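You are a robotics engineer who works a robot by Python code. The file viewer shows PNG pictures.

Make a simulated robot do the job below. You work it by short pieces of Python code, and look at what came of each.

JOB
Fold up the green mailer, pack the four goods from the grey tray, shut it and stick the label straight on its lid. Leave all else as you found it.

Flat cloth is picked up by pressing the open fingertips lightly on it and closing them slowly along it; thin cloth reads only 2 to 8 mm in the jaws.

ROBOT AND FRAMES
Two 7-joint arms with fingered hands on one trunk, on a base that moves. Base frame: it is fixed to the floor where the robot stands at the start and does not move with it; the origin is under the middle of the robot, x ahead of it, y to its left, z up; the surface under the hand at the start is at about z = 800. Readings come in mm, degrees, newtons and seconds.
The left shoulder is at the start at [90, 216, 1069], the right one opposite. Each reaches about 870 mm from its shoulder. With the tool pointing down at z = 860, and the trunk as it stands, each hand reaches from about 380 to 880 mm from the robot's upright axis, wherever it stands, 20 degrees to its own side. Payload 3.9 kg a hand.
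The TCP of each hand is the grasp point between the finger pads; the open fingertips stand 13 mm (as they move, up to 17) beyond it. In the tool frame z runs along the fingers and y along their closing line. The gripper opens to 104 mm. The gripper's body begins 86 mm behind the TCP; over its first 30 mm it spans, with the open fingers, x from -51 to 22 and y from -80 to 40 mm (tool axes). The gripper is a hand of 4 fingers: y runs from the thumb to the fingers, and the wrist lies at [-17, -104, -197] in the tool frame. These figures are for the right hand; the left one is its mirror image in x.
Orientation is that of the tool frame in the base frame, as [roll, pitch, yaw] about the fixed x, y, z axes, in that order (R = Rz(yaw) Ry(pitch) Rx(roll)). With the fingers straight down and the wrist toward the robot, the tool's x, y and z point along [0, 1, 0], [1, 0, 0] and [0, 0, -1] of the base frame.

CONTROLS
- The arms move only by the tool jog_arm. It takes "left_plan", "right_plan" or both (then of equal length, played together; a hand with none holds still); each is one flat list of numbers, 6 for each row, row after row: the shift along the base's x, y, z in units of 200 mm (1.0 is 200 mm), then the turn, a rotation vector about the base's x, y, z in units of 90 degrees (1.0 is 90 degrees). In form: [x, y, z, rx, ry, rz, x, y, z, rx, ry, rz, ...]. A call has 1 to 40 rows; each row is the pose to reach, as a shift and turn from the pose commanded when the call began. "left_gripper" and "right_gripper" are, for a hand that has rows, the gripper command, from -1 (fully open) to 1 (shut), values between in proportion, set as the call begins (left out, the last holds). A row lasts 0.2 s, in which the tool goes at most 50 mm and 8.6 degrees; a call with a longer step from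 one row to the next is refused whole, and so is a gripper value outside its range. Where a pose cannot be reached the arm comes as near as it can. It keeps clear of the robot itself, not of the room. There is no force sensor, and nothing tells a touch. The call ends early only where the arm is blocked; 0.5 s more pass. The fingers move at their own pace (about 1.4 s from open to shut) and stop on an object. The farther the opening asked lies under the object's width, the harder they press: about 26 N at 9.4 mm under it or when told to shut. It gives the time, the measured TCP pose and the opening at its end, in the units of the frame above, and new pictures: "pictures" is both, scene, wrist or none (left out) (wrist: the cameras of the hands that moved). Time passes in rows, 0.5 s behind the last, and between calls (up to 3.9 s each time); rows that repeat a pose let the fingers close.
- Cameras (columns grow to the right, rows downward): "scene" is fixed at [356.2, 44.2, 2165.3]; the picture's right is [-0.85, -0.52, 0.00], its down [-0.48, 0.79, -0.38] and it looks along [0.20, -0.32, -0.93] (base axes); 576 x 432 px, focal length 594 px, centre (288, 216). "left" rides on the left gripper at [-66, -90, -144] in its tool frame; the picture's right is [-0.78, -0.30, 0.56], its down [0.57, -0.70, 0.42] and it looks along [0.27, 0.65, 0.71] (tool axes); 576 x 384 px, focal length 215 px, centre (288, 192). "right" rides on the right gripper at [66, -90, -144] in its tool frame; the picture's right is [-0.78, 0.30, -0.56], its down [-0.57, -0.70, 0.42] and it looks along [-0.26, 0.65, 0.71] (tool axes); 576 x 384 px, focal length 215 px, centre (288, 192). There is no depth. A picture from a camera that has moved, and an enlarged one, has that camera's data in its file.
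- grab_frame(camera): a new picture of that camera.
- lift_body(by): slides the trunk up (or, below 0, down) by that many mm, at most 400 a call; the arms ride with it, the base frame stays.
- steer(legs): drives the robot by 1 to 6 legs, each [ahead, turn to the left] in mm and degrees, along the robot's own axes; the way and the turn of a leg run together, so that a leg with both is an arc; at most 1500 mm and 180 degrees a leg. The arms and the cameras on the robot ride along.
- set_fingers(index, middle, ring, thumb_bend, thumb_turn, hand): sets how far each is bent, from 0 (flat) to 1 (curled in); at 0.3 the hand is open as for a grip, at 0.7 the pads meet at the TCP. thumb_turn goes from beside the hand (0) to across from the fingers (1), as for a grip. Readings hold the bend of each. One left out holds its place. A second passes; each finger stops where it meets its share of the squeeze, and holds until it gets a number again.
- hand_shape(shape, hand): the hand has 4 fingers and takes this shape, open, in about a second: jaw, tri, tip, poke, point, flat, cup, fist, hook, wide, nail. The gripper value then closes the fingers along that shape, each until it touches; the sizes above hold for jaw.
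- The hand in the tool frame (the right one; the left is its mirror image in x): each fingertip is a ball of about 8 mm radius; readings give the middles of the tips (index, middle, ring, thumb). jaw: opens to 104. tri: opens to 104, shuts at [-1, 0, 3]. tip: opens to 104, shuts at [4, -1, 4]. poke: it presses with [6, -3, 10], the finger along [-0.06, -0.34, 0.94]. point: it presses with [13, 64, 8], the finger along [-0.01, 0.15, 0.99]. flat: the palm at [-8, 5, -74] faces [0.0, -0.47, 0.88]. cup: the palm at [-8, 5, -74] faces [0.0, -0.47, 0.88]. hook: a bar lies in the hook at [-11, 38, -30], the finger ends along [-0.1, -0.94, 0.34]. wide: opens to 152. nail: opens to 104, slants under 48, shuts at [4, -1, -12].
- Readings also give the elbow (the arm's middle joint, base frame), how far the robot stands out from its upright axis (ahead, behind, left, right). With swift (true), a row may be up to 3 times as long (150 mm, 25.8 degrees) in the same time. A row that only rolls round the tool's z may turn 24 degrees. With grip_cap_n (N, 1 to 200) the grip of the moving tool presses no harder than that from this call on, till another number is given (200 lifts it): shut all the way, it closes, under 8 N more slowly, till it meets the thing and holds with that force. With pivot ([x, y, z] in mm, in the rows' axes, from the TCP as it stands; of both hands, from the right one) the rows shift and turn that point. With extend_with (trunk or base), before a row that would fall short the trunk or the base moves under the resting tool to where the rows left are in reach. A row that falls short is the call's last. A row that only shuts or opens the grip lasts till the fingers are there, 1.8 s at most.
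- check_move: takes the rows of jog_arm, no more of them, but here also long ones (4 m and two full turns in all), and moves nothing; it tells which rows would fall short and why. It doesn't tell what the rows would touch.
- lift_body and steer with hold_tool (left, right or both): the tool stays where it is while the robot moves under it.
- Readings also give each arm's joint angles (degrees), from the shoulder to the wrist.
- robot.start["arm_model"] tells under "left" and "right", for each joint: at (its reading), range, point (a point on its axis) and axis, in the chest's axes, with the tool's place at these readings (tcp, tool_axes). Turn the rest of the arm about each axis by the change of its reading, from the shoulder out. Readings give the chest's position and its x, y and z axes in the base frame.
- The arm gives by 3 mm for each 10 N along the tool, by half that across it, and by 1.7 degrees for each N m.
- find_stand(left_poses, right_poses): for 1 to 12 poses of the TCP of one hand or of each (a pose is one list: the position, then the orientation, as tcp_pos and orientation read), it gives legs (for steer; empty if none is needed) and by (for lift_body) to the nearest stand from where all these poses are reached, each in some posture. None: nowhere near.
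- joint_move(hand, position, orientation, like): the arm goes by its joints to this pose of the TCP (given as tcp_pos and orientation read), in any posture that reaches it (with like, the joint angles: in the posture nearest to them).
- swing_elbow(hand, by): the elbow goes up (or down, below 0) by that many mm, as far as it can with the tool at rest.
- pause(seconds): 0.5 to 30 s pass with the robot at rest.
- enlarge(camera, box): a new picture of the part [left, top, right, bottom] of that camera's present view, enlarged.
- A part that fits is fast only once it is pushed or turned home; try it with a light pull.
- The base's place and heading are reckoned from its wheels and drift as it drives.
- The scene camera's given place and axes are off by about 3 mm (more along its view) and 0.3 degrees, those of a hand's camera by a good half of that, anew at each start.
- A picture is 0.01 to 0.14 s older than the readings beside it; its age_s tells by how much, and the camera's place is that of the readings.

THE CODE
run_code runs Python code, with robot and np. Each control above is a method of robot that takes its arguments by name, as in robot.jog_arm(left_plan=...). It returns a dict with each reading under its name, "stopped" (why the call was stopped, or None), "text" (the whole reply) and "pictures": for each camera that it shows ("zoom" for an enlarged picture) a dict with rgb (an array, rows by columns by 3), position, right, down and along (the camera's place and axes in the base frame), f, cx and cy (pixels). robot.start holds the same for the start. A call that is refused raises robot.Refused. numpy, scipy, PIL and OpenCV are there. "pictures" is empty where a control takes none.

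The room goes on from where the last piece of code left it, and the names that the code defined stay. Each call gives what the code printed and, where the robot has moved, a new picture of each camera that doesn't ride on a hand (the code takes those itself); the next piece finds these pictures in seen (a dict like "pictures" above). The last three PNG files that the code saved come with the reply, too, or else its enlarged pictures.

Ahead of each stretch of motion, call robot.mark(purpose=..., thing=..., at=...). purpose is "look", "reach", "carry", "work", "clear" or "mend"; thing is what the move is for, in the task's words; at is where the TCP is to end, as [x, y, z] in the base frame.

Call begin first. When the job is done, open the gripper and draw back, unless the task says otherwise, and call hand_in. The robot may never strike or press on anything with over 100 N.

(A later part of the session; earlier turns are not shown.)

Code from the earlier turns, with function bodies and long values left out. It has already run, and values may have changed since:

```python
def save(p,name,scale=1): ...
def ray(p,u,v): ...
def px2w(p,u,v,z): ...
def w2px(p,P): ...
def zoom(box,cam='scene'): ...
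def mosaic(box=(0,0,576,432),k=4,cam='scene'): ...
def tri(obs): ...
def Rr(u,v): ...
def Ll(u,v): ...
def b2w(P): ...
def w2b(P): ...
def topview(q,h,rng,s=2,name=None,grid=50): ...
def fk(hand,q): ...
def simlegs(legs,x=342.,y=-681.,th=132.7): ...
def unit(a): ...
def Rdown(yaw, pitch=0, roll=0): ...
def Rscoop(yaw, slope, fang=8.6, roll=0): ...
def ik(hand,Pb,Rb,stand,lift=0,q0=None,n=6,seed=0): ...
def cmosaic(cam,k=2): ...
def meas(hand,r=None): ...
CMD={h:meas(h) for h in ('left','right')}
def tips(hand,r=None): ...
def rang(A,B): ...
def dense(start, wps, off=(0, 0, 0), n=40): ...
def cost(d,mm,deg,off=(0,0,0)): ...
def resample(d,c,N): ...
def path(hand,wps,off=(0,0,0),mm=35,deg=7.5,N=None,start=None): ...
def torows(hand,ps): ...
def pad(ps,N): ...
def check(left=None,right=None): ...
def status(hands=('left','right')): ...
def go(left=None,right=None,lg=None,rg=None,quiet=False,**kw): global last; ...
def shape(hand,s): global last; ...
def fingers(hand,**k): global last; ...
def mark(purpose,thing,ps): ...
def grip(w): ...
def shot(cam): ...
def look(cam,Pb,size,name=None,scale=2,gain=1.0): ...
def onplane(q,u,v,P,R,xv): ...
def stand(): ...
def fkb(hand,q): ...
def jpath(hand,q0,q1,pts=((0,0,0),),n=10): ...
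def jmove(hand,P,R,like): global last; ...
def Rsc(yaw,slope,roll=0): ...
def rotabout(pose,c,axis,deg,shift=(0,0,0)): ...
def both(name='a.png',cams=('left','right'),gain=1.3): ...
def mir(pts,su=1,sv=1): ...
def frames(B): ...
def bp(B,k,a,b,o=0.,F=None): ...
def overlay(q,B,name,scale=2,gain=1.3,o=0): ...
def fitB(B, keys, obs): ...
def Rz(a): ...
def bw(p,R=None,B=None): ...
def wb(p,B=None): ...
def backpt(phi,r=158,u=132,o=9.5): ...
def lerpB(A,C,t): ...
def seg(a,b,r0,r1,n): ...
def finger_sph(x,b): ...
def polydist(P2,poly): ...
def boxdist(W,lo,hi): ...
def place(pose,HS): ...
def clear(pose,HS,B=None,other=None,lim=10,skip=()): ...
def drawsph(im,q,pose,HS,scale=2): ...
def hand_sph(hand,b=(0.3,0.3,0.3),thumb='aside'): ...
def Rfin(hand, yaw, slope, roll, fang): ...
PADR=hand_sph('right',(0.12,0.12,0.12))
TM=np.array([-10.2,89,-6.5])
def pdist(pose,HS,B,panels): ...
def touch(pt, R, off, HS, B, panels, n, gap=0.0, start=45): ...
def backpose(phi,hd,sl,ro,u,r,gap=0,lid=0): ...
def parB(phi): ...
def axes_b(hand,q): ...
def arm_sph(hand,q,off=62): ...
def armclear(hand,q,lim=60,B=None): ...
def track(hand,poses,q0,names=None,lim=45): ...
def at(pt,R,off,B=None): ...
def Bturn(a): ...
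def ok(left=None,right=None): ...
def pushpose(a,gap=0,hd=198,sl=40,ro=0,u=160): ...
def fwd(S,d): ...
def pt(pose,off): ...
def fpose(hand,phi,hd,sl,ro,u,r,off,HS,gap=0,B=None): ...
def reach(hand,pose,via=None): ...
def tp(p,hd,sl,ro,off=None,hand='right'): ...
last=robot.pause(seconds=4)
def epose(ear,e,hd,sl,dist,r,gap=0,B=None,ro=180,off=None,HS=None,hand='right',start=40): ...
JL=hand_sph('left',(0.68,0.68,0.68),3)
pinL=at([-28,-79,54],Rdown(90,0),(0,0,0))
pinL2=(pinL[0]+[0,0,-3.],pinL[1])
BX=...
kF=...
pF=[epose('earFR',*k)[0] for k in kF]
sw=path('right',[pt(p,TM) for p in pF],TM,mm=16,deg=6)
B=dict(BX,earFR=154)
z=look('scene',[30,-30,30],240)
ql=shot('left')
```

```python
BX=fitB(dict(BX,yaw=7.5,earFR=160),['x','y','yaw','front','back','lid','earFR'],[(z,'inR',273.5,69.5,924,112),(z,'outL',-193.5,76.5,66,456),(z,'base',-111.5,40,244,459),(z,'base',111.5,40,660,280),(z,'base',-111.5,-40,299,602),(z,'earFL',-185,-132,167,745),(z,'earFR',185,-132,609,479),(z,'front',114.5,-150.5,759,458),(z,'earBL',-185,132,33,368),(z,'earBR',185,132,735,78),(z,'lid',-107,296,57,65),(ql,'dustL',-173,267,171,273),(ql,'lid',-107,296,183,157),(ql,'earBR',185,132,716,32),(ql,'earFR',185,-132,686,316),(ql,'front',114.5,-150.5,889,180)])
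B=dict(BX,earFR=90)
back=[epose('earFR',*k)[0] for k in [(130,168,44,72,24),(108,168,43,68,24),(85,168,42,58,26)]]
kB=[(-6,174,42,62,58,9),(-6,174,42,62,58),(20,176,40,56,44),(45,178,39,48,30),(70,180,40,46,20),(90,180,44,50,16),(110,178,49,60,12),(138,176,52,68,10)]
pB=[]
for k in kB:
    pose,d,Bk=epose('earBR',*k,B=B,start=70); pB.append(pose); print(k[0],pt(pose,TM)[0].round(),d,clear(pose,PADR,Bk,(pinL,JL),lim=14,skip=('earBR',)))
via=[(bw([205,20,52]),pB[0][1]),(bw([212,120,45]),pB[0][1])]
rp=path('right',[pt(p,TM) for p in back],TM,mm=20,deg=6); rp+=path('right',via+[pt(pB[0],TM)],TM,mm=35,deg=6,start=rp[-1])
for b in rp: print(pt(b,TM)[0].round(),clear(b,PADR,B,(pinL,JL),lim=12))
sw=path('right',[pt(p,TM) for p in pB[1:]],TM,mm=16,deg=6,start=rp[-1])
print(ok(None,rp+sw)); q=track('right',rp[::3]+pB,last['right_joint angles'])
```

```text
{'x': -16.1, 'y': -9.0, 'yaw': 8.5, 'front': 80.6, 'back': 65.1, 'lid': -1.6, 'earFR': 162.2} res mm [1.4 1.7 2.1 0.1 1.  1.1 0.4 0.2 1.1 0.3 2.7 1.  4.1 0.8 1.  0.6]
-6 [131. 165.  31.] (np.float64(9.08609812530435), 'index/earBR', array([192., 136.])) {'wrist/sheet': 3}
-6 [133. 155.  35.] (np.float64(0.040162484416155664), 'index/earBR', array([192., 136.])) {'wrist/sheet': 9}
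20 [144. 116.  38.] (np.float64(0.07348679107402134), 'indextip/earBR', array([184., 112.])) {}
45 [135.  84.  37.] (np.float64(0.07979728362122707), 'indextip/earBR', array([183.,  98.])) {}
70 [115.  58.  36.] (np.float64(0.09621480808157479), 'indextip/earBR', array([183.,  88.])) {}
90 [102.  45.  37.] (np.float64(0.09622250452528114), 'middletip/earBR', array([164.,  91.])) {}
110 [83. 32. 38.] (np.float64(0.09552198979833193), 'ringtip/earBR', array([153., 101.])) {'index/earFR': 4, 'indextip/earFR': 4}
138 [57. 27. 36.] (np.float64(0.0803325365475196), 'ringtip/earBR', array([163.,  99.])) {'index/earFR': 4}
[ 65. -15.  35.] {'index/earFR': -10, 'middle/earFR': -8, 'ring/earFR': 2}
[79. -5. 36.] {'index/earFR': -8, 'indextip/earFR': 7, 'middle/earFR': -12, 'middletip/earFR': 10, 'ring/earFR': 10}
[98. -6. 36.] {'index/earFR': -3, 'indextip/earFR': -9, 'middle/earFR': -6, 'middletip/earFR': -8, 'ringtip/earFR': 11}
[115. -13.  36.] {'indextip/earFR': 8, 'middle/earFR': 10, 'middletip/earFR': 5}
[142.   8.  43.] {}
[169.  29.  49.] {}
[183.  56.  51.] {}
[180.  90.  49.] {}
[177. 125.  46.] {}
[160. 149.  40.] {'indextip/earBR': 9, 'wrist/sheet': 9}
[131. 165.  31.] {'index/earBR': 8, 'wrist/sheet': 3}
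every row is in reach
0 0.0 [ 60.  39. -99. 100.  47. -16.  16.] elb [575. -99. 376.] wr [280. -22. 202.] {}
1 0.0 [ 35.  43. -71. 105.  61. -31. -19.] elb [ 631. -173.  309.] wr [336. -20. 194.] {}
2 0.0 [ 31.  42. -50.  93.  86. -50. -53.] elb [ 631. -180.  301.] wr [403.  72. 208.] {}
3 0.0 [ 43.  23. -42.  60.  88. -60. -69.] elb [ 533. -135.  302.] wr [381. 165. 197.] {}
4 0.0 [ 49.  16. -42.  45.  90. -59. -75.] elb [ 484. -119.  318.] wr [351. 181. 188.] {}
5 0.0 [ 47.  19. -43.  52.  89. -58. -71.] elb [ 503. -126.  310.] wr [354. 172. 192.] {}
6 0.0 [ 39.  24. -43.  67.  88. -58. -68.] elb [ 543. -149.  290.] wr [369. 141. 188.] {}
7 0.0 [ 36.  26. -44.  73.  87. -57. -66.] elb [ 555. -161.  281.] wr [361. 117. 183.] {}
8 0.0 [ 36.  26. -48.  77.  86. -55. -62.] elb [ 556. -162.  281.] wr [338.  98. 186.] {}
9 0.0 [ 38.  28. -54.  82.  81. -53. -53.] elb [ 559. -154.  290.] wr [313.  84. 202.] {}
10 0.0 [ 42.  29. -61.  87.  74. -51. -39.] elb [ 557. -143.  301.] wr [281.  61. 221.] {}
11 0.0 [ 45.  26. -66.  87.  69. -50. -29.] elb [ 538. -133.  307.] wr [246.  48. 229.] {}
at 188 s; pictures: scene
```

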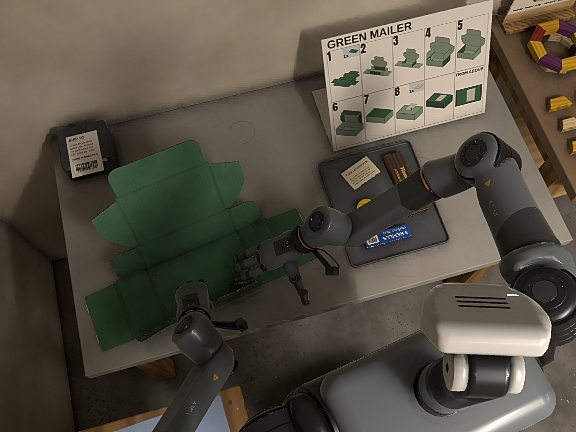

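```python
rp=path('right',[pt(p,TM) for p in back],TM,mm=20,deg=6); n1=len(rp)
R2=Rz(-9)@pB[0][1]
rp+=path('right',[(np.array([175,20,50.]),R2),(np.array([208,75,50.]),R2)],TM,mm=25,deg=6,start=rp[-1])
P0,R0=CMD['left']; pinL3=(P0+[0,6,-1.5],Rz(-9)@R0)
lp=[CMD['left']]*(n1+1)+path('left',[pinL3],N=len(rp)-n1-1)
print(len(lp),len(rp),ok(lp,rp))
mark('reach','back right ear of the green mailer',rp)
go(lp,rp)
B=dict(BX,earFR=90,yaw=0,x=-3,y=-14,front=87)
z=look('scene',[30,0,30],260); overlay(z,B,'a.png'); ql=shot('left'); overlay(ql,B,'c.png')
```

```text
10 10 every row is in reach
["left joints allow a turn about the tool's z of: [30.0, -120.0]", "right joints allow a turn about the tool's z of: [190.0, -290.0]"]
left tcp [-30.7 -87.6  52.4] err [ 0.2 -1.8  2.9] rot 0.7 w 0.2 q [ -7.  73. -42. 125.  10. -38.  58.] elb [-215. -471.  381.]
   tips [[-23.9, -81.4, 48.4], [-40.9, -82.2, 49.3], [-59.2, -84.7, 54.0], [-30.1, -95.1, 49.8]] tool [[-6.0, 6.9, 4.0], [10.8, 4.2, 3.2], [28.7, -0.4, -1.4], [-1.4, -7.4, 2.5]] bend [0.7, 0.71, 0.72, 0.69, 1.0]
right tcp [293.4  56.2  29.4] err [ 0.2  1.1 -0.3] rot 0.2 w 161.1 q [  60.   54. -104.   84.  -14.   20.   74.] elb [ 644. -119.  414.]
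   tips [[203.9, 50.1, 62.3], [208.2, 76.0, 49.9], [220.3, 101.6, 50.1], [337.8, -55.9, 108.4]] tool [[16.0, 92.4, -18.5], [-10.2, 89.0, -6.5], [-37.0, 80.0, -8.2], [106.6, -43.4, -86.8]] bend [0.03, 0.12, 0.14, 0.0, 0.0]
at 191 s; pictures: scene, a.png, c.png
```

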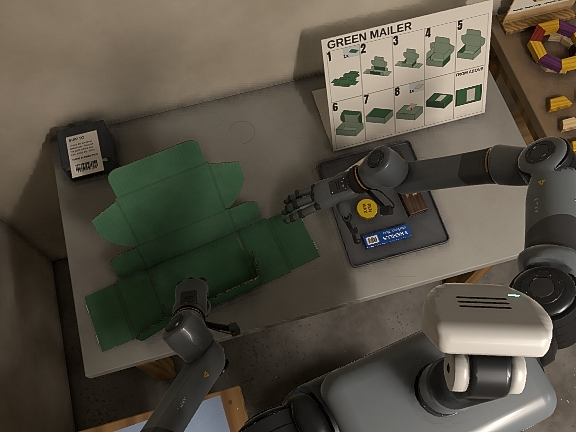

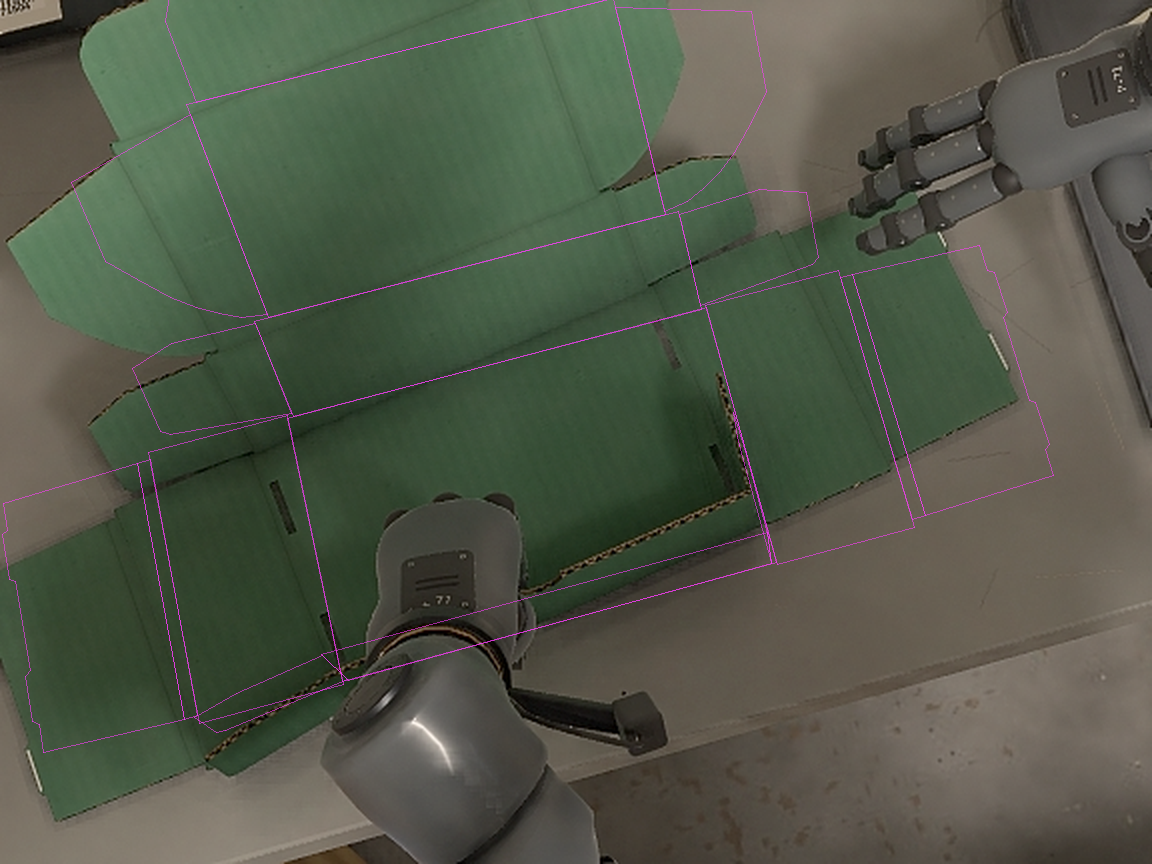

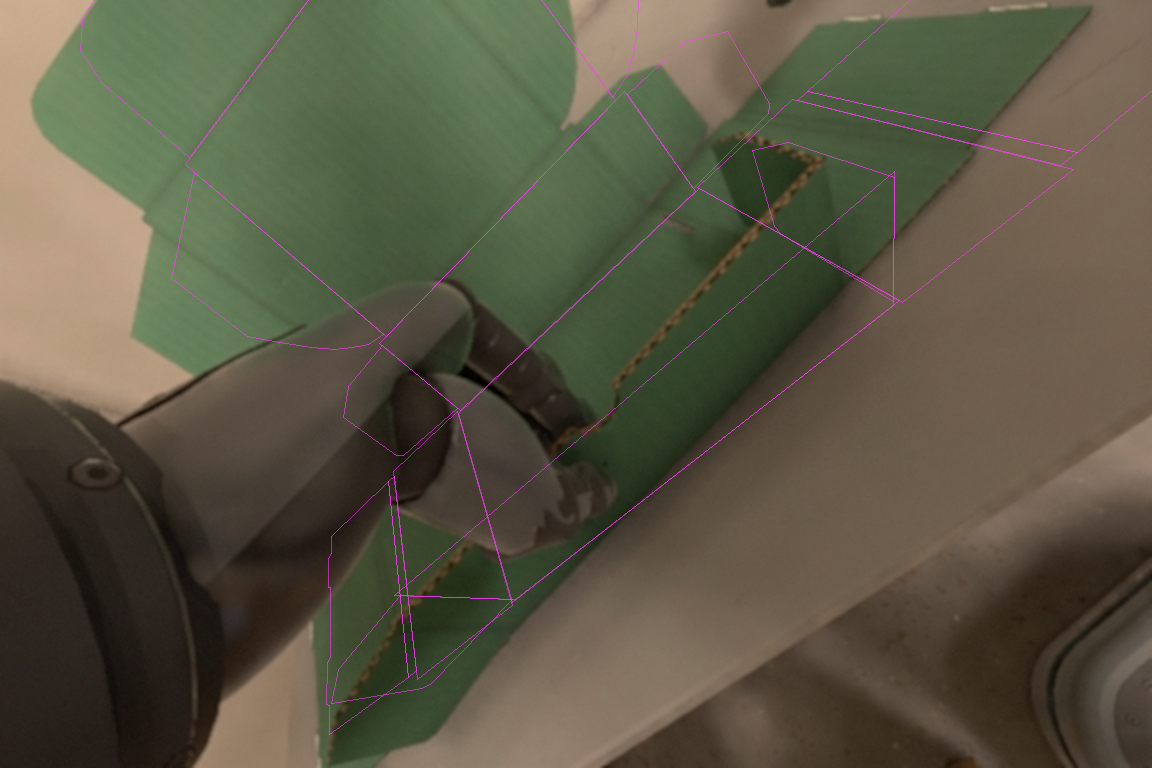

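```python
BX=fitB(dict(BX,earFR=80,front=87),['x','y','yaw','front','back','lid','earFR'],[(z,'inR',273.5,-69.5,1018,400),(z,'inL',-273.5,-69.5,56,822),(z,'outL',-193.5,76.5,113,510),(z,'outR',193.5,76.5,778,230),(z,'base',-111.5,40,283,507),(z,'base',111.5,40,667,345),(z,'earFL',-185,-132,206,762),(z,'earFR',185,-132,719,375),(z,'front',114.5,-150.5,750,490),(z,'earBL',-185,132,89,425),(z,'earBR',185,132,736,156),(z,'lid',-107,296,111,144),(z,'dustL',-173,267,7,242),(ql,'dustL',-173,267,131,334),(ql,'lid',-107,296,143,218),(ql,'earBR',185,132,662,66),(ql,'earFR',185,-132,712,148),(ql,'front',114.5,-150.5,824,158),(ql,'inR',273.5,-69.5,1091,7)])
kB=[(-6,166,44,60,60,9),(-6,166,44,60,60),(20,170,41,55,44),(45,173,40,47,30),(70,176,41,44,20),(90,177,44,50,16),(110,176,49,60,12),(142,174,52,68,10)]
pB=[]
for k in kB:
    pose,d,Bk=epose('earBR',*k,start=70); pB.append(pose); print(k[0],pt(pose,TM)[0].round(),d,clear(pose,PADR,Bk,(meas('left'),JL),lim=14,skip=('earBR',)))
rp=path('right',[(np.array([196,135,42.]),pB[0][1]),(pt(pB[0],TM)[0]+[25,3,0],pB[0][1]),pt(pB[0],TM)],TM,mm=28,deg=6)
for b in rp: print(pt(b,TM)[0].round(),clear(b,PADR,BX,lim=14))
sw=path('right',[pt(p,TM) for p in pB[1:]],TM,mm=16,deg=6,start=rp[-1])
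print(ok(None,rp+sw))
```

```text
{'x': -16.2, 'y': -9.6, 'yaw': 8.7, 'front': 87.9, 'back': 65.0, 'lid': -2.0, 'earFR': 82.3} res mm [0.4 0.5 1.8 1.1 0.5 1.  1.8 2.4 0.3 0.1 0.5 2.3 0.6 1.3 2.  0.8 1.6 0.8
 2.4]
-6 [127. 168.  31.] (np.float64(9.048644598612604), 'index/earBR', array([193., 144.])) {}
-6 [130. 159.  35.] (np.float64(0.05107904182917977), 'index/earBR', array([185., 138.])) {}
20 [143. 119.  37.] (np.float64(0.028046973856202584), 'index/earBR', array([188., 117.])) {}
45 [134.  86.  36.] (np.float64(0.07690276267366158), 'indextip/earBR', array([181.,  98.])) {}
70 [115.  61.  35.] (np.float64(0.09350854495212246), 'indextip/earBR', array([181.,  88.])) {}
90 [101.  45.  37.] (np.float64(0.09628962816342757), 'middletip/earBR', array([164.,  91.])) {'index/earFR': 14, 'indextip/earFR': 12}
110 [82. 32. 38.] (np.float64(0.09586579089191716), 'middletip/earBR', array([174.,  87.])) {'index/earFR': -2, 'indextip/earFR': 8}
142 [52. 28. 35.] (np.float64(0.07938561289032897), 'ringtip/earBR', array([163.,  99.])) {'index/earFR': 12}
[203.  98.  47.] {}
[199. 122.  44.] {}
[188. 142.  40.] {}
[170. 157.  35.] {}
[151. 171.  31.] {}
[127. 168.  31.] {'index/earBR': 8}
every row is in reach
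at 191 s; pictures: scene
```

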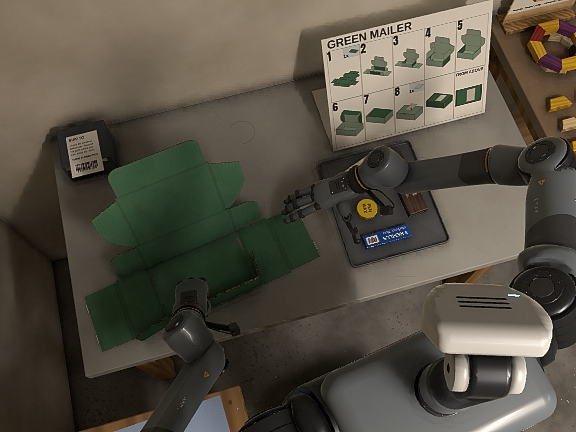

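```python
kB[6]=(110,176,52,57,12); kB[7]=(135,174,53,66,10); kB.append((153,172,53,66,10))
pB=[epose('earBR',*k,start=70)[0] for k in kB]
for k,p in zip(kB[5:],pB[5:]): print(k[0],pt(p,TM)[0].round(),clear(p,PADR,dict(BX,earBR=k[0]),(meas('left'),JL),lim=12))
sw=path('right',[pt(p,TM) for p in pB[1:]],TM,mm=16,deg=6,start=rp[-1])
mark('work','back right ear of the green mailer',sw)
go(None,rp+sw); status(('left',))
B=dict(BX,earBR=153)
z=look('scene',[10,10,30],260); overlay(z,B,'a.png'); ql=shot('left'); overlay(ql,B,'c.png')
```

```text
90 [101.  45.  37.] {'indextip/earFR': 12, 'indextip/earBR': 7, 'middle/earBR': 5, 'middletip/earBR': 0, 'ringtip/earBR': 8}
110 [83. 34. 36.] {'index/earFR': 0, 'indextip/earFR': 9, 'middle/earBR': 5, 'middletip/earBR': 0, 'ring/earBR': 6, 'ringtip/earBR': 1}
135 [60. 28. 36.] {'index/earFR': 7, 'middletip/earBR': 8, 'ring/earBR': 5, 'ringtip/earBR': 0}
153 [44. 33. 32.] {'ring/earBR': 5, 'ringtip/earBR': 0}
["right joints allow a turn about the tool's z of: [160.0, -60.0]"]
right tcp [132.9  24.7  28.9] err [-0.7  0.4  0.3] rot 0.3 w 160.1 q [  82.   24. -123.   71.  -15.   16.  100.] elb [476. -66. 451.]
   tips [[43.9, 7.0, 42.3], [43.6, 33.7, 32.0], [52.5, 61.0, 34.5], [174.3, -81.7, 116.9]] tool [[16.5, 88.6, -16.9], [-10.2, 89.0, -6.5], [-37.4, 79.6, -8.5], [106.6, -43.4, -86.8]] bend [0.04, 0.12, 0.15, 0.0, 0.0]
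left tcp [-30.3 -88.3  52.1] err [ 0.5 -2.5  2.6] rot 0.6 w 0.2 q [ -7.  73. -42. 126.  10. -38.  58.] elb [-215. -467.  381.]
   tips [[-23.6, -82.1, 48.1], [-40.6, -82.8, 49.0], [-59.4, -86.1, 52.7], [-31.8, -96.1, 50.4]] tool [[-6.0, 6.9, 4.0], [10.8, 4.2, 3.2], [29.1, -1.2, -0.5], [0.5, -8.0, 1.6]] bend [0.7, 0.71, 0.73, 0.69, 1.0]
at 195 s; pictures: scene, a.png, c.png
```

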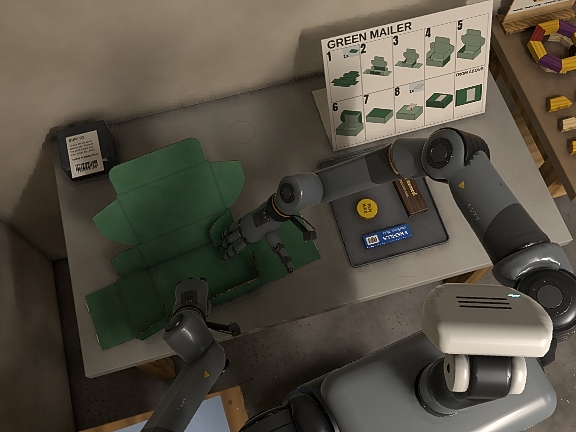

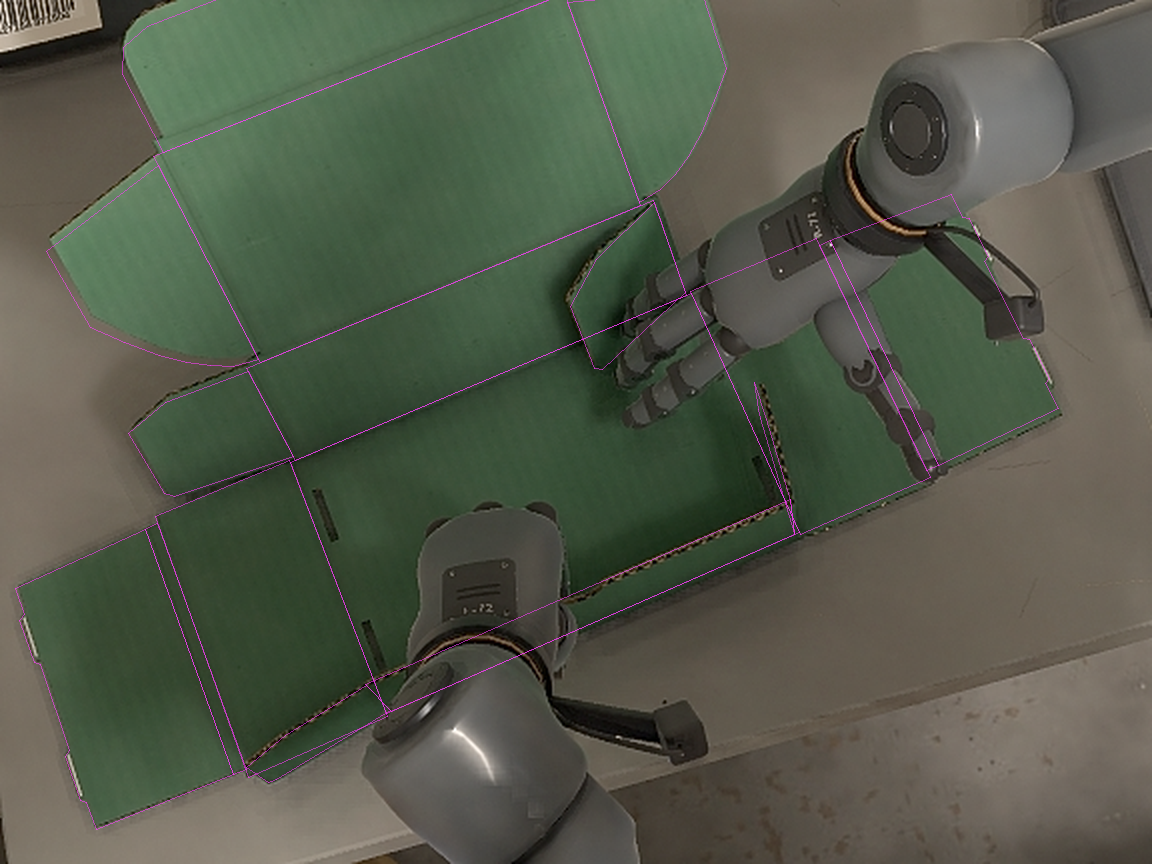

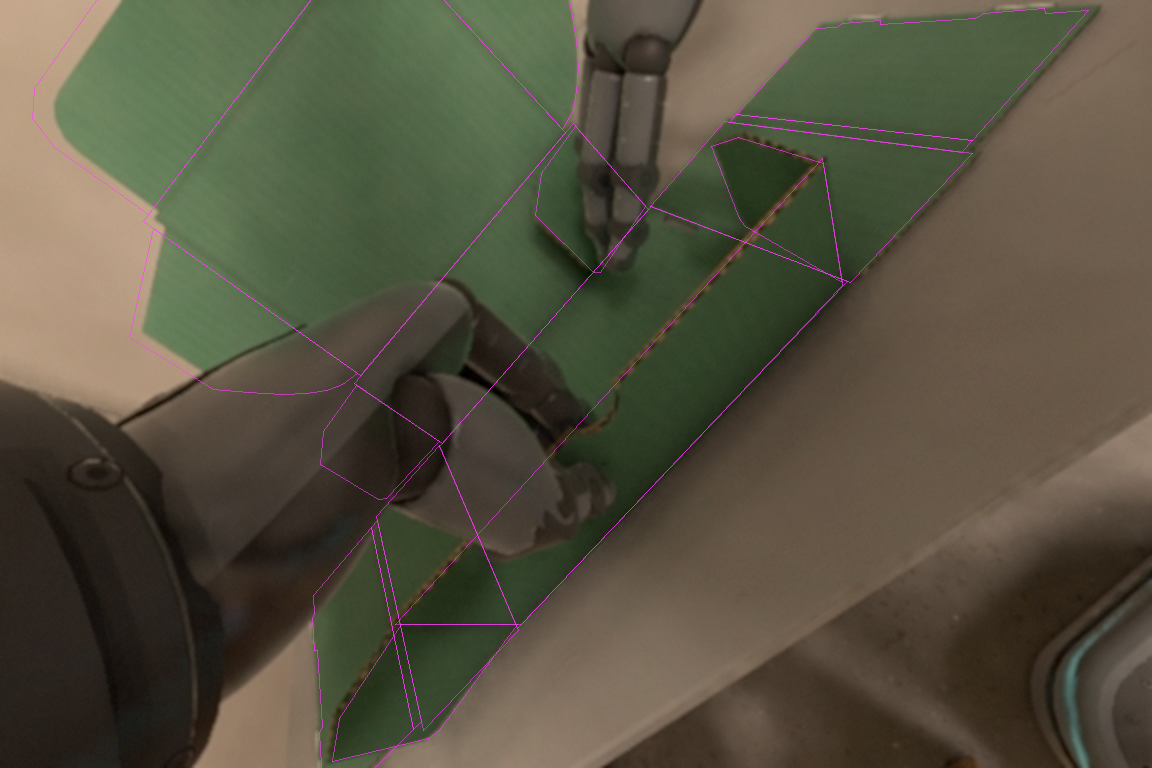

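```python
BX.update(back=62.5,earBR=78,earFR=81)
ko=[(130,174,54,58,12),(105,176,54,42,16),(80,176,50,34,22),(65,176,48,34,26)]
po=[epose('earBR',*k,start=70)[0] for k in ko]
for k,p in zip(ko,po): print(k[0],pt(p,TM)[0].round(),clear(p,PADR,dict(BX,earBR=k[0]),lim=10))
wait=(np.array([290,-135,34.]),Rfin('right',140,27,180,39))
rp=path('right',[pt(p,TM) for p in po],TM,mm=22,deg=6); n1=len(rp)
rp+=path('right',[(np.array([190,35,62.]),Rfin('right',175,42,180,39)),(np.array([270,-80,85.]),Rfin('right',152,32,180,39)),wait],TM,mm=40,deg=7,start=rp[-1])
for b in rp[n1:]: print(pt(b,TM)[0].round(),clear(b,PADR,BX,lim=25))
print(n1,len(rp),ok(None,rp)); q=track('right',rp[::2]+[rp[-1]],last['right_joint angles'])
```

```text
130 [67. 36. 37.] {'index/earFR': 9, 'middletip/earBR': 6, 'ring/earBR': 6, 'ringtip/earBR': 0}
105 [89. 51. 36.] {'middle/earBR': 5, 'middletip/earBR': 0, 'ring/earBR': 7, 'ringtip/earBR': 2}
80 [104.  66.  36.] {'index/earBR': 6, 'indextip/earBR': 1, 'middle/earBR': 4, 'middletip/earBR': 0}
65 [114.  76.  36.] {'index/earBR': 4, 'indextip/earBR': 0, 'middle/earBR': 7, 'middletip/earBR': 5}
[147.  58.  47.] {}
[180.  41.  58.] {}
[205.  14.  66.] {}
[227. -18.  73.] {}
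[248. -49.  79.] {}
[270. -80.  85.] {}
[ 280. -107.   60.] {}
[ 290. -135.   34.] {}
4 12 every row is in reach
0 0.0 [ 68.  30. -97.  67. -61.  31. 122.] elb [522. -79. 397.] wr [248.  50. 236.] {}
1 0.0 [ 55.  32. -77.  61. -71.  43. 112.] elb [ 548. -105.  350.] wr [289.  84. 227.] {}
2 0.0 [ 48.  43. -76.  72. -64.  37. 106.] elb [ 608. -128.  349.] wr [358.  67. 218.] {}
3 0.0 [ 44.  61. -85.  96. -52.  17. 102.] elb [ 688. -166.  386.] wr [428. -17. 217.] {}
4 0.0 [ 19.  72. -75. 116. -41.  -2.  84.] elb [ 744. -257.  378.] wr [ 472. -132.  207.] {}
5 0.0 [  5.  73. -73. 116. -91. -17. 131.] elb [ 757. -305.  371.] wr [ 490. -242.  166.] {}
6 0.0 [  4.  69. -80. 111. -93. -30. 131.] elb [ 749. -315.  350.] wr [ 489. -293.  129.] {}
at 195 s; pictures: scene
```

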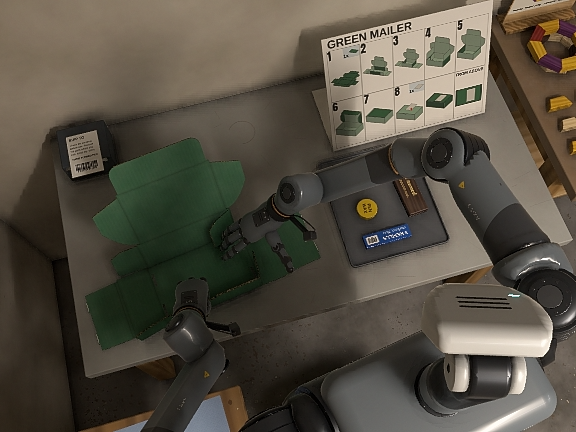

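```python
Lflat=(CMD['left'][0]+[0,-2,3],CMD['left'][1])
cL=bw([-117.5,-75,0]); axL=np.array([0,1.,0])
tilt=[rotabout(Lflat,cL,axL,-a) for a in (0,3,6,8.5,10.5)]
print([t[0].round() for t in tilt])
lp=[CMD['left']]*(len(rp)-1)+tilt
mark('reach','right side flap of the green mailer',rp)
go(lp,rp)
z=look('scene',[60,0,30],300); overlay(z,BX,'a.png'); ql=shot('left'); overlay(ql,BX,'c.png'); qr=shot('right'); overlay(qr,BX,'b.png')
```

```text
[array([-31., -88.,  52.]), array([-34., -88.,  57.]), array([-37., -88.,  62.]), array([-40., -88.,  65.]), array([-42., -88.,  68.])]
["left joints allow a turn about the tool's z of: [20.0, -100.0]", "right joints allow a turn about the tool's z of: [40.0, -300.0]"]
left tcp [-41.1 -89.   68. ] err [ 0.8 -1.2 -0. ] rot 0.7 w 0.2 q [ -9.  82. -39. 125.  22. -24.  58.] elb [-229. -474.  422.]
   tips [[-33.7, -82.9, 65.2], [-50.6, -83.5, 63.1], [-69.6, -86.4, 64.9], [-42.3, -96.8, 66.2]] tool [[-6.0, 6.9, 4.0], [10.8, 4.2, 3.2], [28.7, -1.0, -1.8], [0.5, -8.0, 1.6]] bend [0.7, 0.71, 0.73, 0.69, 1.0]
right tcp [ 344.4 -193.4   -9.3] err [ 0.7 -0.  -1.2] rot 0.1 w 160.5 q [-43.  37. -35. 112. -47.   7.  48.] elb [ 663. -534.  303.]
   tips [[276.7, -157.6, 42.8], [290.7, -135.1, 33.0], [315.3, -120.1, 30.4], [333.4, -323.3, 52.2]] tool [[16.0, 89.6, -17.0], [-10.2, 89.0, -6.5], [-37.5, 79.5, -7.9], [106.6, -43.4, -86.8]] bend [0.04, 0.12, 0.14, 0.0, 0.0]
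at 199 s; pictures: scene, a.png, c.png, b.png
```

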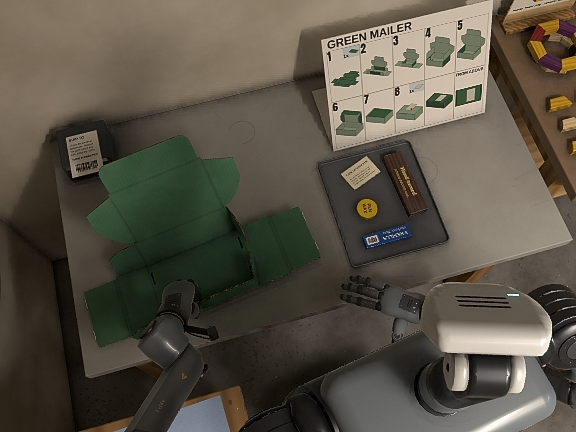

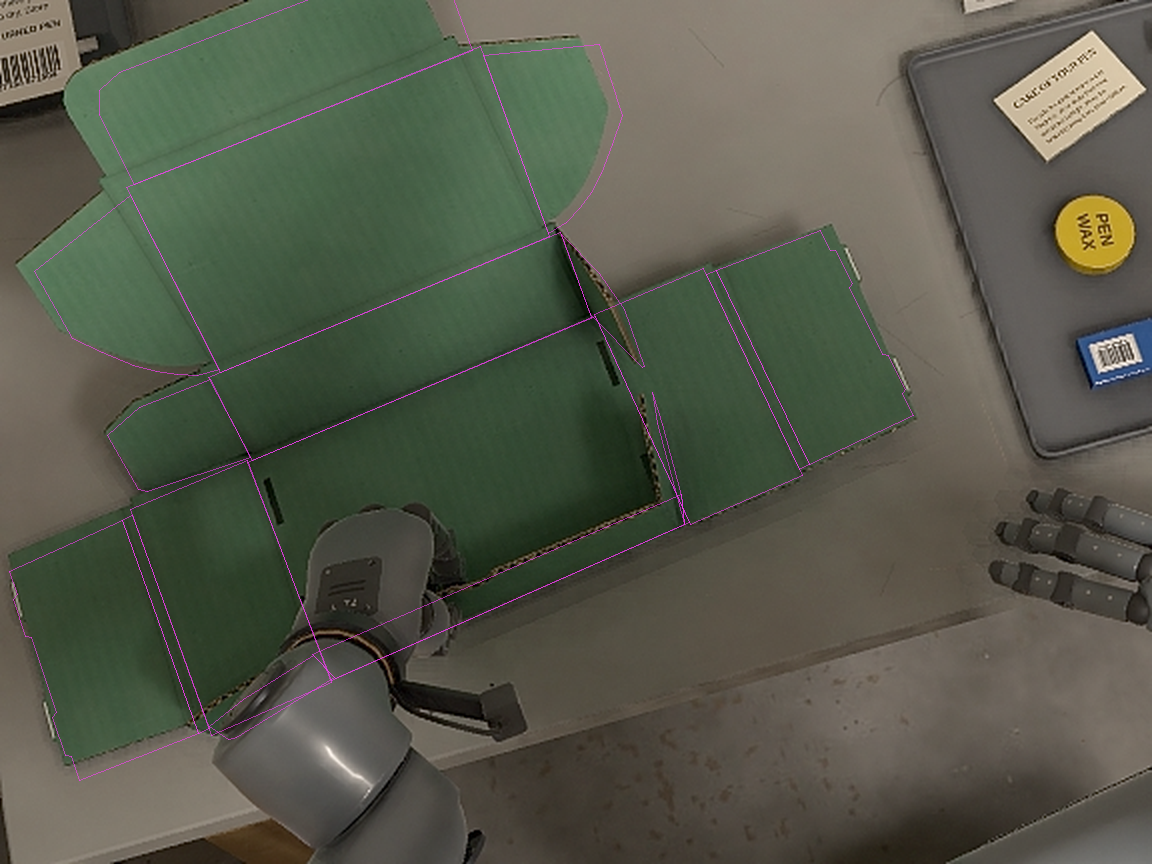

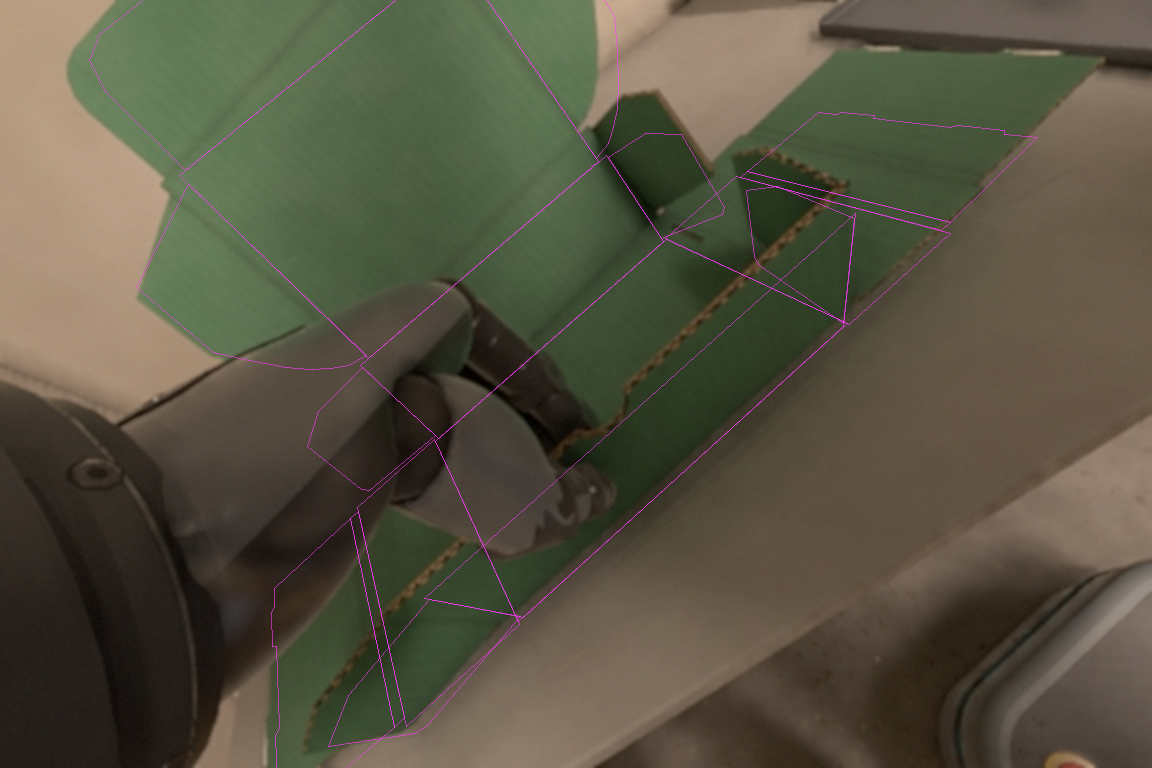

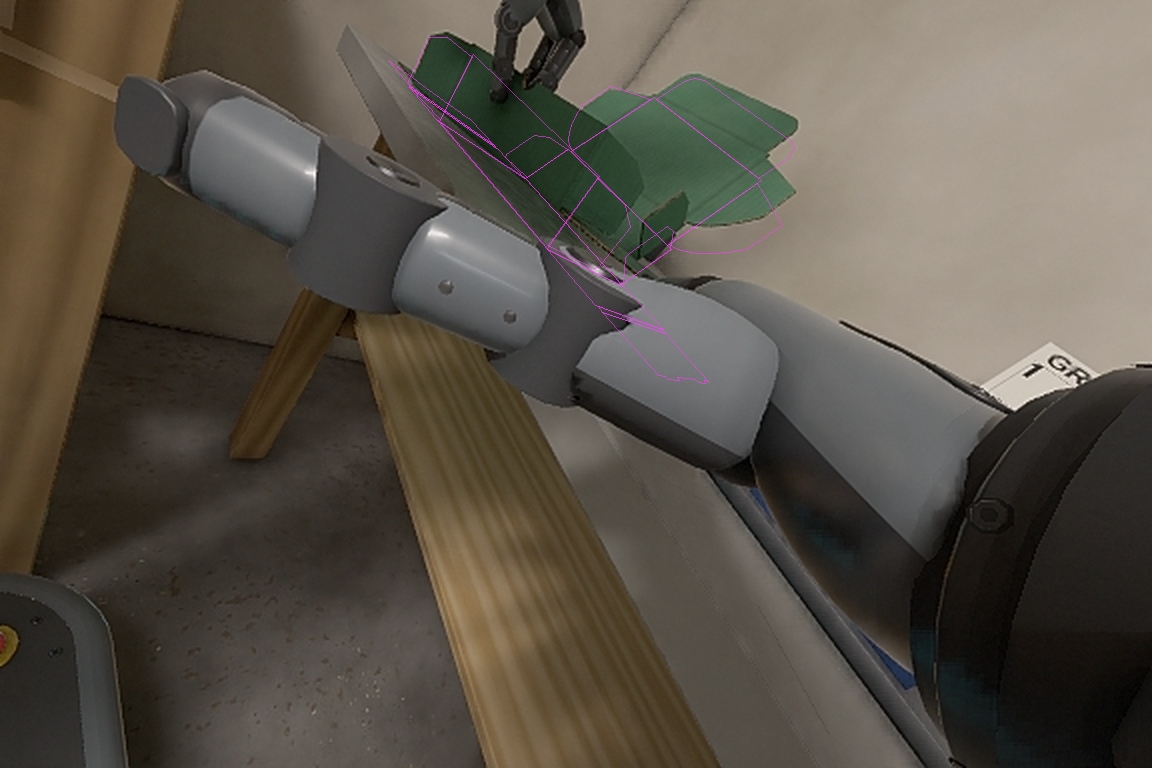

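```python
BT=fitB(dict(BX,roll=-9,z=20,outL=9),['x','y','z','yaw','roll','pitch','front','back','lid','earFR','earBR','outR','outL'],[(z,'inR',273.5,69.5,831,225),(z,'inR',273.5,-69.5,915,416),(z,'outR',193.5,76.5,712,264),(z,'outR',193.5,-76.5,803,475),(z,'inL',-273.5,69.5,8,555),(z,'inL',-273.5,-69.5,66,765),(z,'base',-111.5,40,274,501),(z,'base',111.5,40,609,363),(z,'earBL',-185,132,106,432),(z,'dustL',-173,267,17,266),(z,'lid',-107,296,100,178),(z,'dustR',173,267,580,38),(z,'back',114.5,150,556,225),(z,'front',114.5,-150.5,660,497),(z,'earFR',185,-132,643,396),(z,'earBR',185,82,640,365),(ql,'inR',273.5,-69.5,1104,60),(ql,'inR',273.5,69.5,835,51),(ql,'dustL',-173,267,137,298),(ql,'lid',-107,296,162,184),(ql,'front',114.5,-150.5,848,184),(ql,'earFR',185,-132,734,156),(ql,'earBR',185,132,655,91),(ql,'earBR',185,82,713,168),(ql,'back',114.5,150,588,127),(qr,'dustR',173,267,795,191)])
for a,b in [(273.5,-69.5),(273.5,69.5),(200,-70)]: print(bp(BT,'inR',a,b).round())
print(bp(BT,'base',-117.5,-75).round(),bp(BT,'base',-117.5,75).round(),bp(BT,'base',117.5,-75).round(),bp(BT,'base',117.5,75).round())
overlay(z,BT,'a.png')
```

```text
{'x': -17.7, 'y': -12.3, 'z': 17.6, 'yaw': 6.0, 'roll': -6.3, 'pitch': -0.0, 'front': 88.6, 'back': 59.9, 'lid': 0.4, 'earFR': 80.9, 'earBR': 78.3, 'outR': -0.4, 'outL': 5.6} res mm [1.1 2.1 2.  3.2 0.6 1.  0.4 0.3 3.8 1.6 4.2 1.2 1.8 1.9 2.2 3.2 0.9 2.5
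 0.5 1.5 2.3 1.  2.2 1.4 3.3 4.3]
[260. -53.  46.]
[246.  85.  46.]
[187. -61.  39.]
[-126.  -99.    5.] [-142.   50.    5.] [106. -75.  30.] [91. 74. 30.]
at 199 s; pictures: a.png
```

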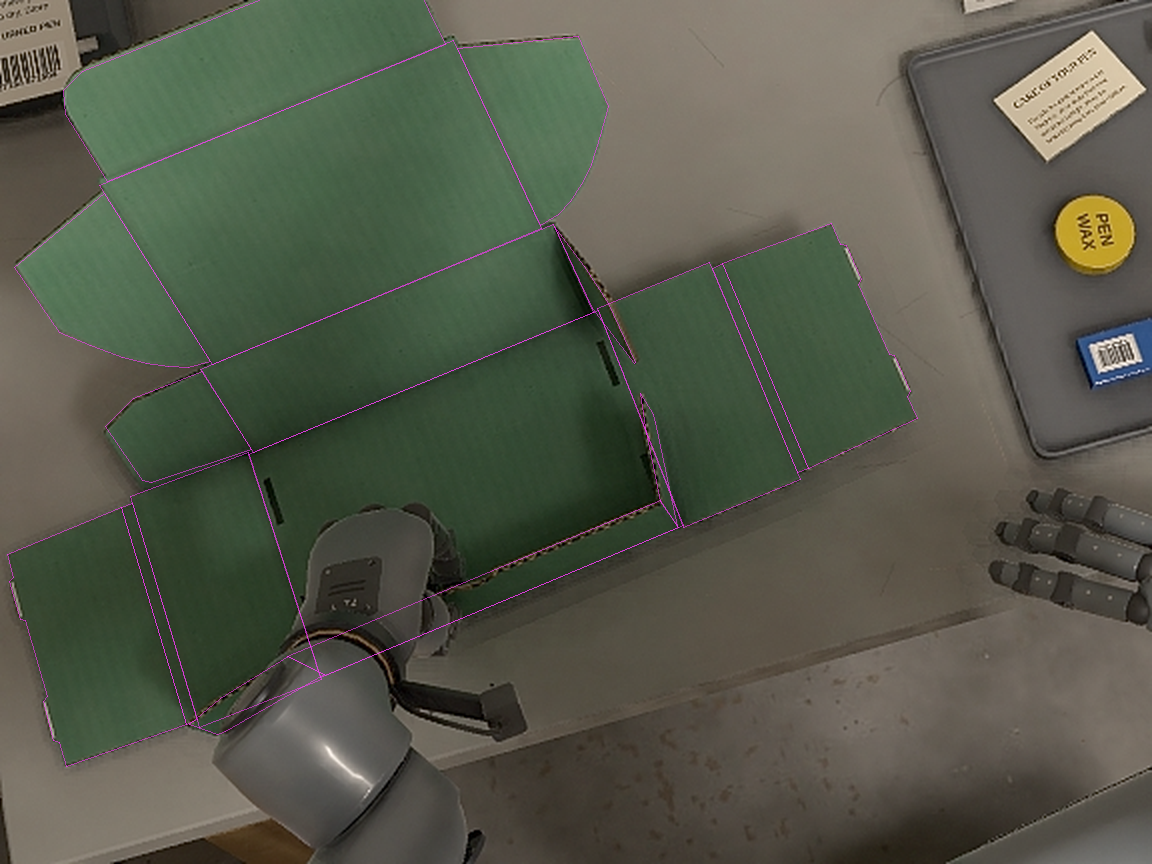

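```python
BX.update(x=-17,y=-12,yaw=6.3,back=60,lid=0,front=88,earFR=81,earBR=78)
def rpose(al,th,d,v,hd,sl,gap=0,B=None,side='R',hand='right',off=None,HS=None,ro=180,start=40):
    Bk=dict(B or BX); Bk['out'+side]=al; Bk['str'+side]=th/2; Bk['in'+side]=th/2; F=frames(Bk); su=1 if side=='R' else -1
    p=bp(Bk,'in'+side,su*(200.5+d),v); n=-F['in'+side][0][:,2]
    pose,dd=touch(p,Rz(Bk['yaw'])@Rfin(hand,hd,sl,ro,39),TM if off is None else off,HS or PADR,Bk,('in'+side,'str'+side,'out'+side),n,gap,start)
    return pose,dd,Bk
Ru=Rz(BX['yaw'])@Rfin('right',150,24,180,39)
under=(bw([240,-32,14.5]),Ru)
rp=path('right',[(bw([288,-80,16]),Ru),under],TM,mm=22,deg=6)
for b in rp: print(pt(b,TM)[0].round(),clear(b,PADR,BT,lim=12))
kr=[(22,5,38,-32,152,24),(40,10,40,-32,158,26),(58,16,42,-30,164,29),(75,20,44,-28,170,33),(89,25,45,-26,174,37),(90,45,46,-24,176,42),(90,62,46,-22,176,48)]
pr=[]
for k in kr:
    pose,d,Bk=rpose(*k); pr.append(pose); print(k[:2],pt(pose,TM)[0].round(),d,clear(pose,PADR,Bk,(Lflat,JL),lim=15,skip=('inR',)))
print(ok(None,rp+pr)); q=track('right',[rp[-1]]+pr,last['right_joint angles'])
```

```text
[ 287. -115.   29.] {}
[284. -95.  24.] {'ring/tray': 11}
[280. -75.  20.] {'middletip/table': 11, 'ring/tray': 10}
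[274. -57.  16.] {'index/table': 11, 'indextip/table': 8, 'middle/table': 11, 'middletip/table': 7, 'ring/table': 12, 'ringtip/table': 8, 'ring/tray': 10, 'ring/goods': 10, 'palm/goods': 9}
[258. -44.  15.] {'index/table': 11, 'indextip/table': 8, 'middle/table': 11, 'middletip/table': 7, 'ring/table': 11, 'ringtip/table': 8, 'palm/goods': 4}
[241. -31.  15.] {'index/inR': 10, 'middle/inR': 5, 'index/table': 10, 'indextip/table': 7, 'middle/table': 11, 'middletip/table': 6, 'ring/table': 11, 'ringtip/table': 8, 'palm/goods': 0}
[225. -17.  14.] {'index/inR': 1, 'middle/inR': -2, 'ring/inR': 6, 'index/table': 10, 'indextip/table': 7, 'middle/table': 10, 'middletip/table': 6, 'ring/table': 10, 'ringtip/table': 7, 'palm/goods': -3, 'neck/goods': 6}
(22, 5) [221. -18.  35.] (np.float64(0.037474062961836196), 'middle/inR', array([277., -48.])) {}
(40, 10) [200. -20.  79.] (np.float64(0.04634592601858145), 'indextip/inR', array([241., -56.])) {}
(58, 16) [167. -22. 110.] (np.float64(0.04858668513322861), 'middletip/inR', array([242., -29.])) {}
(75, 20) [129. -24. 127.] (np.float64(0.0482325803997643), 'middletip/inR', array([244., -27.])) {}
(89, 25) [ 94. -26. 130.] (np.float64(0.047950668501394844), 'middletip/inR', array([245., -25.])) {}
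(90, 45) [ 75. -26. 124.] (np.float64(0.04773613832105461), 'middletip/inR', array([246., -23.])) {}
(90, 62) [ 63. -25. 114.] (np.float64(0.04763691996321029), 'middletip/inR', array([246., -21.])) {}
every row is in reach
0 0.0 [  1.  47. -58.  94. -19.  11.  44.] elb [ 684. -321.  267.] wr [ 464. -115.   96.] {'fore/table': 15, 'fore/tray': 45}
1 0.0 [  3.  49. -58.  97. -26.  11.  53.] elb [ 693. -310.  277.] wr [ 464. -107.  116.] {'fore/table': 30, 'fore/tray': 42}
2 0.0 [ 14.  56. -63. 101. -40.  12.  74.] elb [ 705. -263.  310.] wr [448. -83. 169.] {}
3 0.0 [ 32.  59. -76. 103. -43.  12.  87.] elb [ 696. -199.  352.] wr [415. -58. 214.] {}
4 0.0 [ 50.  57. -88. 101. -45.  13.  99.] elb [ 665. -143.  390.] wr [372. -33. 248.] {}
5 0.0 [ 62.  51. -95.  97. -48.  15. 109.] elb [ 625. -106.  415.] wr [327. -18. 267.] {}
6 0.0 [  71.   46. -101.   94.  -51.   17.  118.] elb [590. -83. 441.] wr [295. -11. 281.] {}
7 0.0 [  82.   40. -111.   92.  -48.   15.  125.] elb [549. -66. 481.] wr [266. -11. 294.] {}
at 199 s; pictures: scene
```

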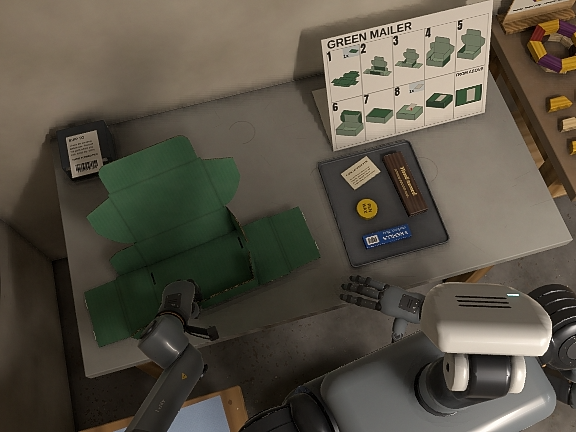

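```python
Ru=Rz(BX['yaw'])@Rfin('right',131,24,180,39)
under=(bw([243,-40,14.5]),Ru)
rp=path('right',[(bw([276,-90,17]),Ru),under],TM,mm=22,deg=6)
for b in rp: print(pt(b,TM)[0].round(),clear(b,PADR,BT,lim=12))
kr=[(22,5,41,-38,136,24),(40,10,42,-34,148,26),(58,16,43,-30,158,29),(75,20,44,-28,166,33),(89,25,45,-26,171,37),(90,45,46,-24,174,42),(90,62,46,-22,176,48)]
pr=[]
for k in kr:
    pose,d,Bk=rpose(*k); pr.append(pose); print(k[:2],pt(pose,TM)[0].round(),d,clear(pose,PADR,Bk,(Lflat,JL),lim=15,skip=('inR',)))
fin=[at([92,-15,90],Rdown(180,10),(0,0,0)),at([114,-15,38],Rdown(180,0),(0,0,0))]
print(ok(None,rp+pr+fin))
```

```text
[ 283. -115.   29.] {}
[276. -95.  23.] {}
[269. -76.  18.] {'indextip/table': 11, 'middletip/table': 9, 'ringtip/table': 11}
[257. -58.  16.] {'index/table': 12, 'indextip/table': 9, 'middle/table': 12, 'middletip/table': 8, 'ringtip/table': 9}
[243. -42.  15.] {'middle/inR': 5, 'index/table': 11, 'indextip/table': 8, 'middle/table': 11, 'middletip/table': 7, 'ring/table': 11, 'ringtip/table': 8}
[229. -25.  14.] {'index/inR': 7, 'middle/inR': -3, 'ring/inR': 7, 'index/table': 10, 'indextip/table': 7, 'middle/table': 10, 'middletip/table': 6, 'ring/table': 10, 'ringtip/table': 7}
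(22, 5) [225. -23.  34.] (np.float64(0.03549246235366432), 'middle/inR', array([275., -63.])) {}
(40, 10) [204. -22.  78.] (np.float64(0.041320074204596935), 'indextip/inR', array([240., -57.])) {}
(58, 16) [168. -22. 111.] (np.float64(0.046505023538129464), 'indextip/inR', array([245., -54.])) {}
(75, 20) [129. -24. 127.] (np.float64(0.048323212130510385), 'middletip/inR', array([244., -27.])) {}
(89, 25) [ 93. -26. 130.] (np.float64(0.048012572380145), 'middletip/inR', array([245., -25.])) {}
(90, 45) [ 75. -26. 124.] (np.float64(0.047767879541806835), 'middletip/inR', array([246., -23.])) {}
(90, 62) [ 63. -25. 114.] (np.float64(0.04763691996321029), 'middletip/inR', array([246., -21.])) {}
every row is in reach
at 199 s; pictures: scene
```

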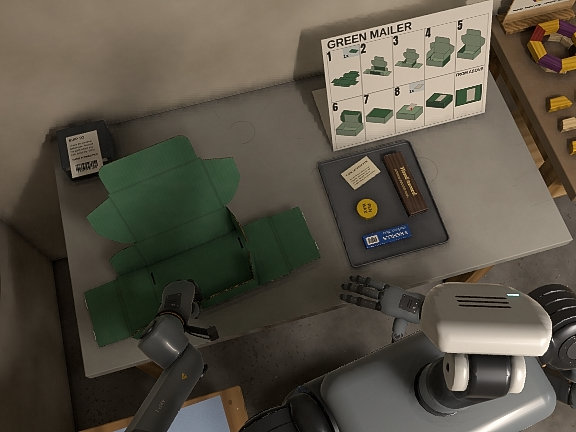

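```python
rp=path('right',[(bw([276,-90,17]),Ru),(bw([248,-47,15]),Ru)],TM,mm=22,deg=6)
Lpress=(Lflat[0]+[0,1,-4.],Lflat[1])
lp=[CMD['left']]*len(rp)+tilt[-2::-1]+[Lpress]
go(lp,rp)
B=dict(BX,outR=13,strR=2,inR=2)
z=look('scene',[60,0,30],280); overlay(z,B,'a.png'); ql=shot('left'); overlay(ql,B,'c.png')
```

```text
["left joints allow a turn about the tool's z of: [30.0, -120.0]", "right joints allow a turn about the tool's z of: [30.0, -310.0]"]
left tcp [-30.3 -88.4  51.8] err [ 0.5 -1.6  3.3] rot 0.4 w 0.2 q [ -7.  73. -42. 125.  10. -38.  57.] elb [-215. -472.  381.]
   tips [[-23.6, -82.2, 47.8], [-40.6, -83.0, 48.6], [-59.0, -86.1, 53.5], [-31.8, -96.3, 50.2]] tool [[-6.0, 6.9, 4.0], [10.8, 4.2, 3.2], [28.7, -1.0, -1.8], [0.5, -8.0, 1.6]] bend [0.7, 0.71, 0.73, 0.69, 1.0]
right tcp [284.6 -90.8 -30.5] err [ 0.8 -0.1  0.7] rot 0.4 w 160.5 q [-21.  30. -42.  99. -43.   0.  51.] elb [ 632. -446.  234.]
   tips [[220.5, -53.5, 24.8], [235.1, -31.4, 15.1], [260.3, -17.5, 12.1], [269.8, -221.8, 27.9]] tool [[16.0, 89.6, -17.0], [-10.2, 89.0, -6.5], [-37.5, 79.5, -7.9], [106.6, -43.4, -86.8]] bend [0.04, 0.12, 0.14, 0.0, 0.0]
at 201 s; pictures: scene, a.png, c.png
```

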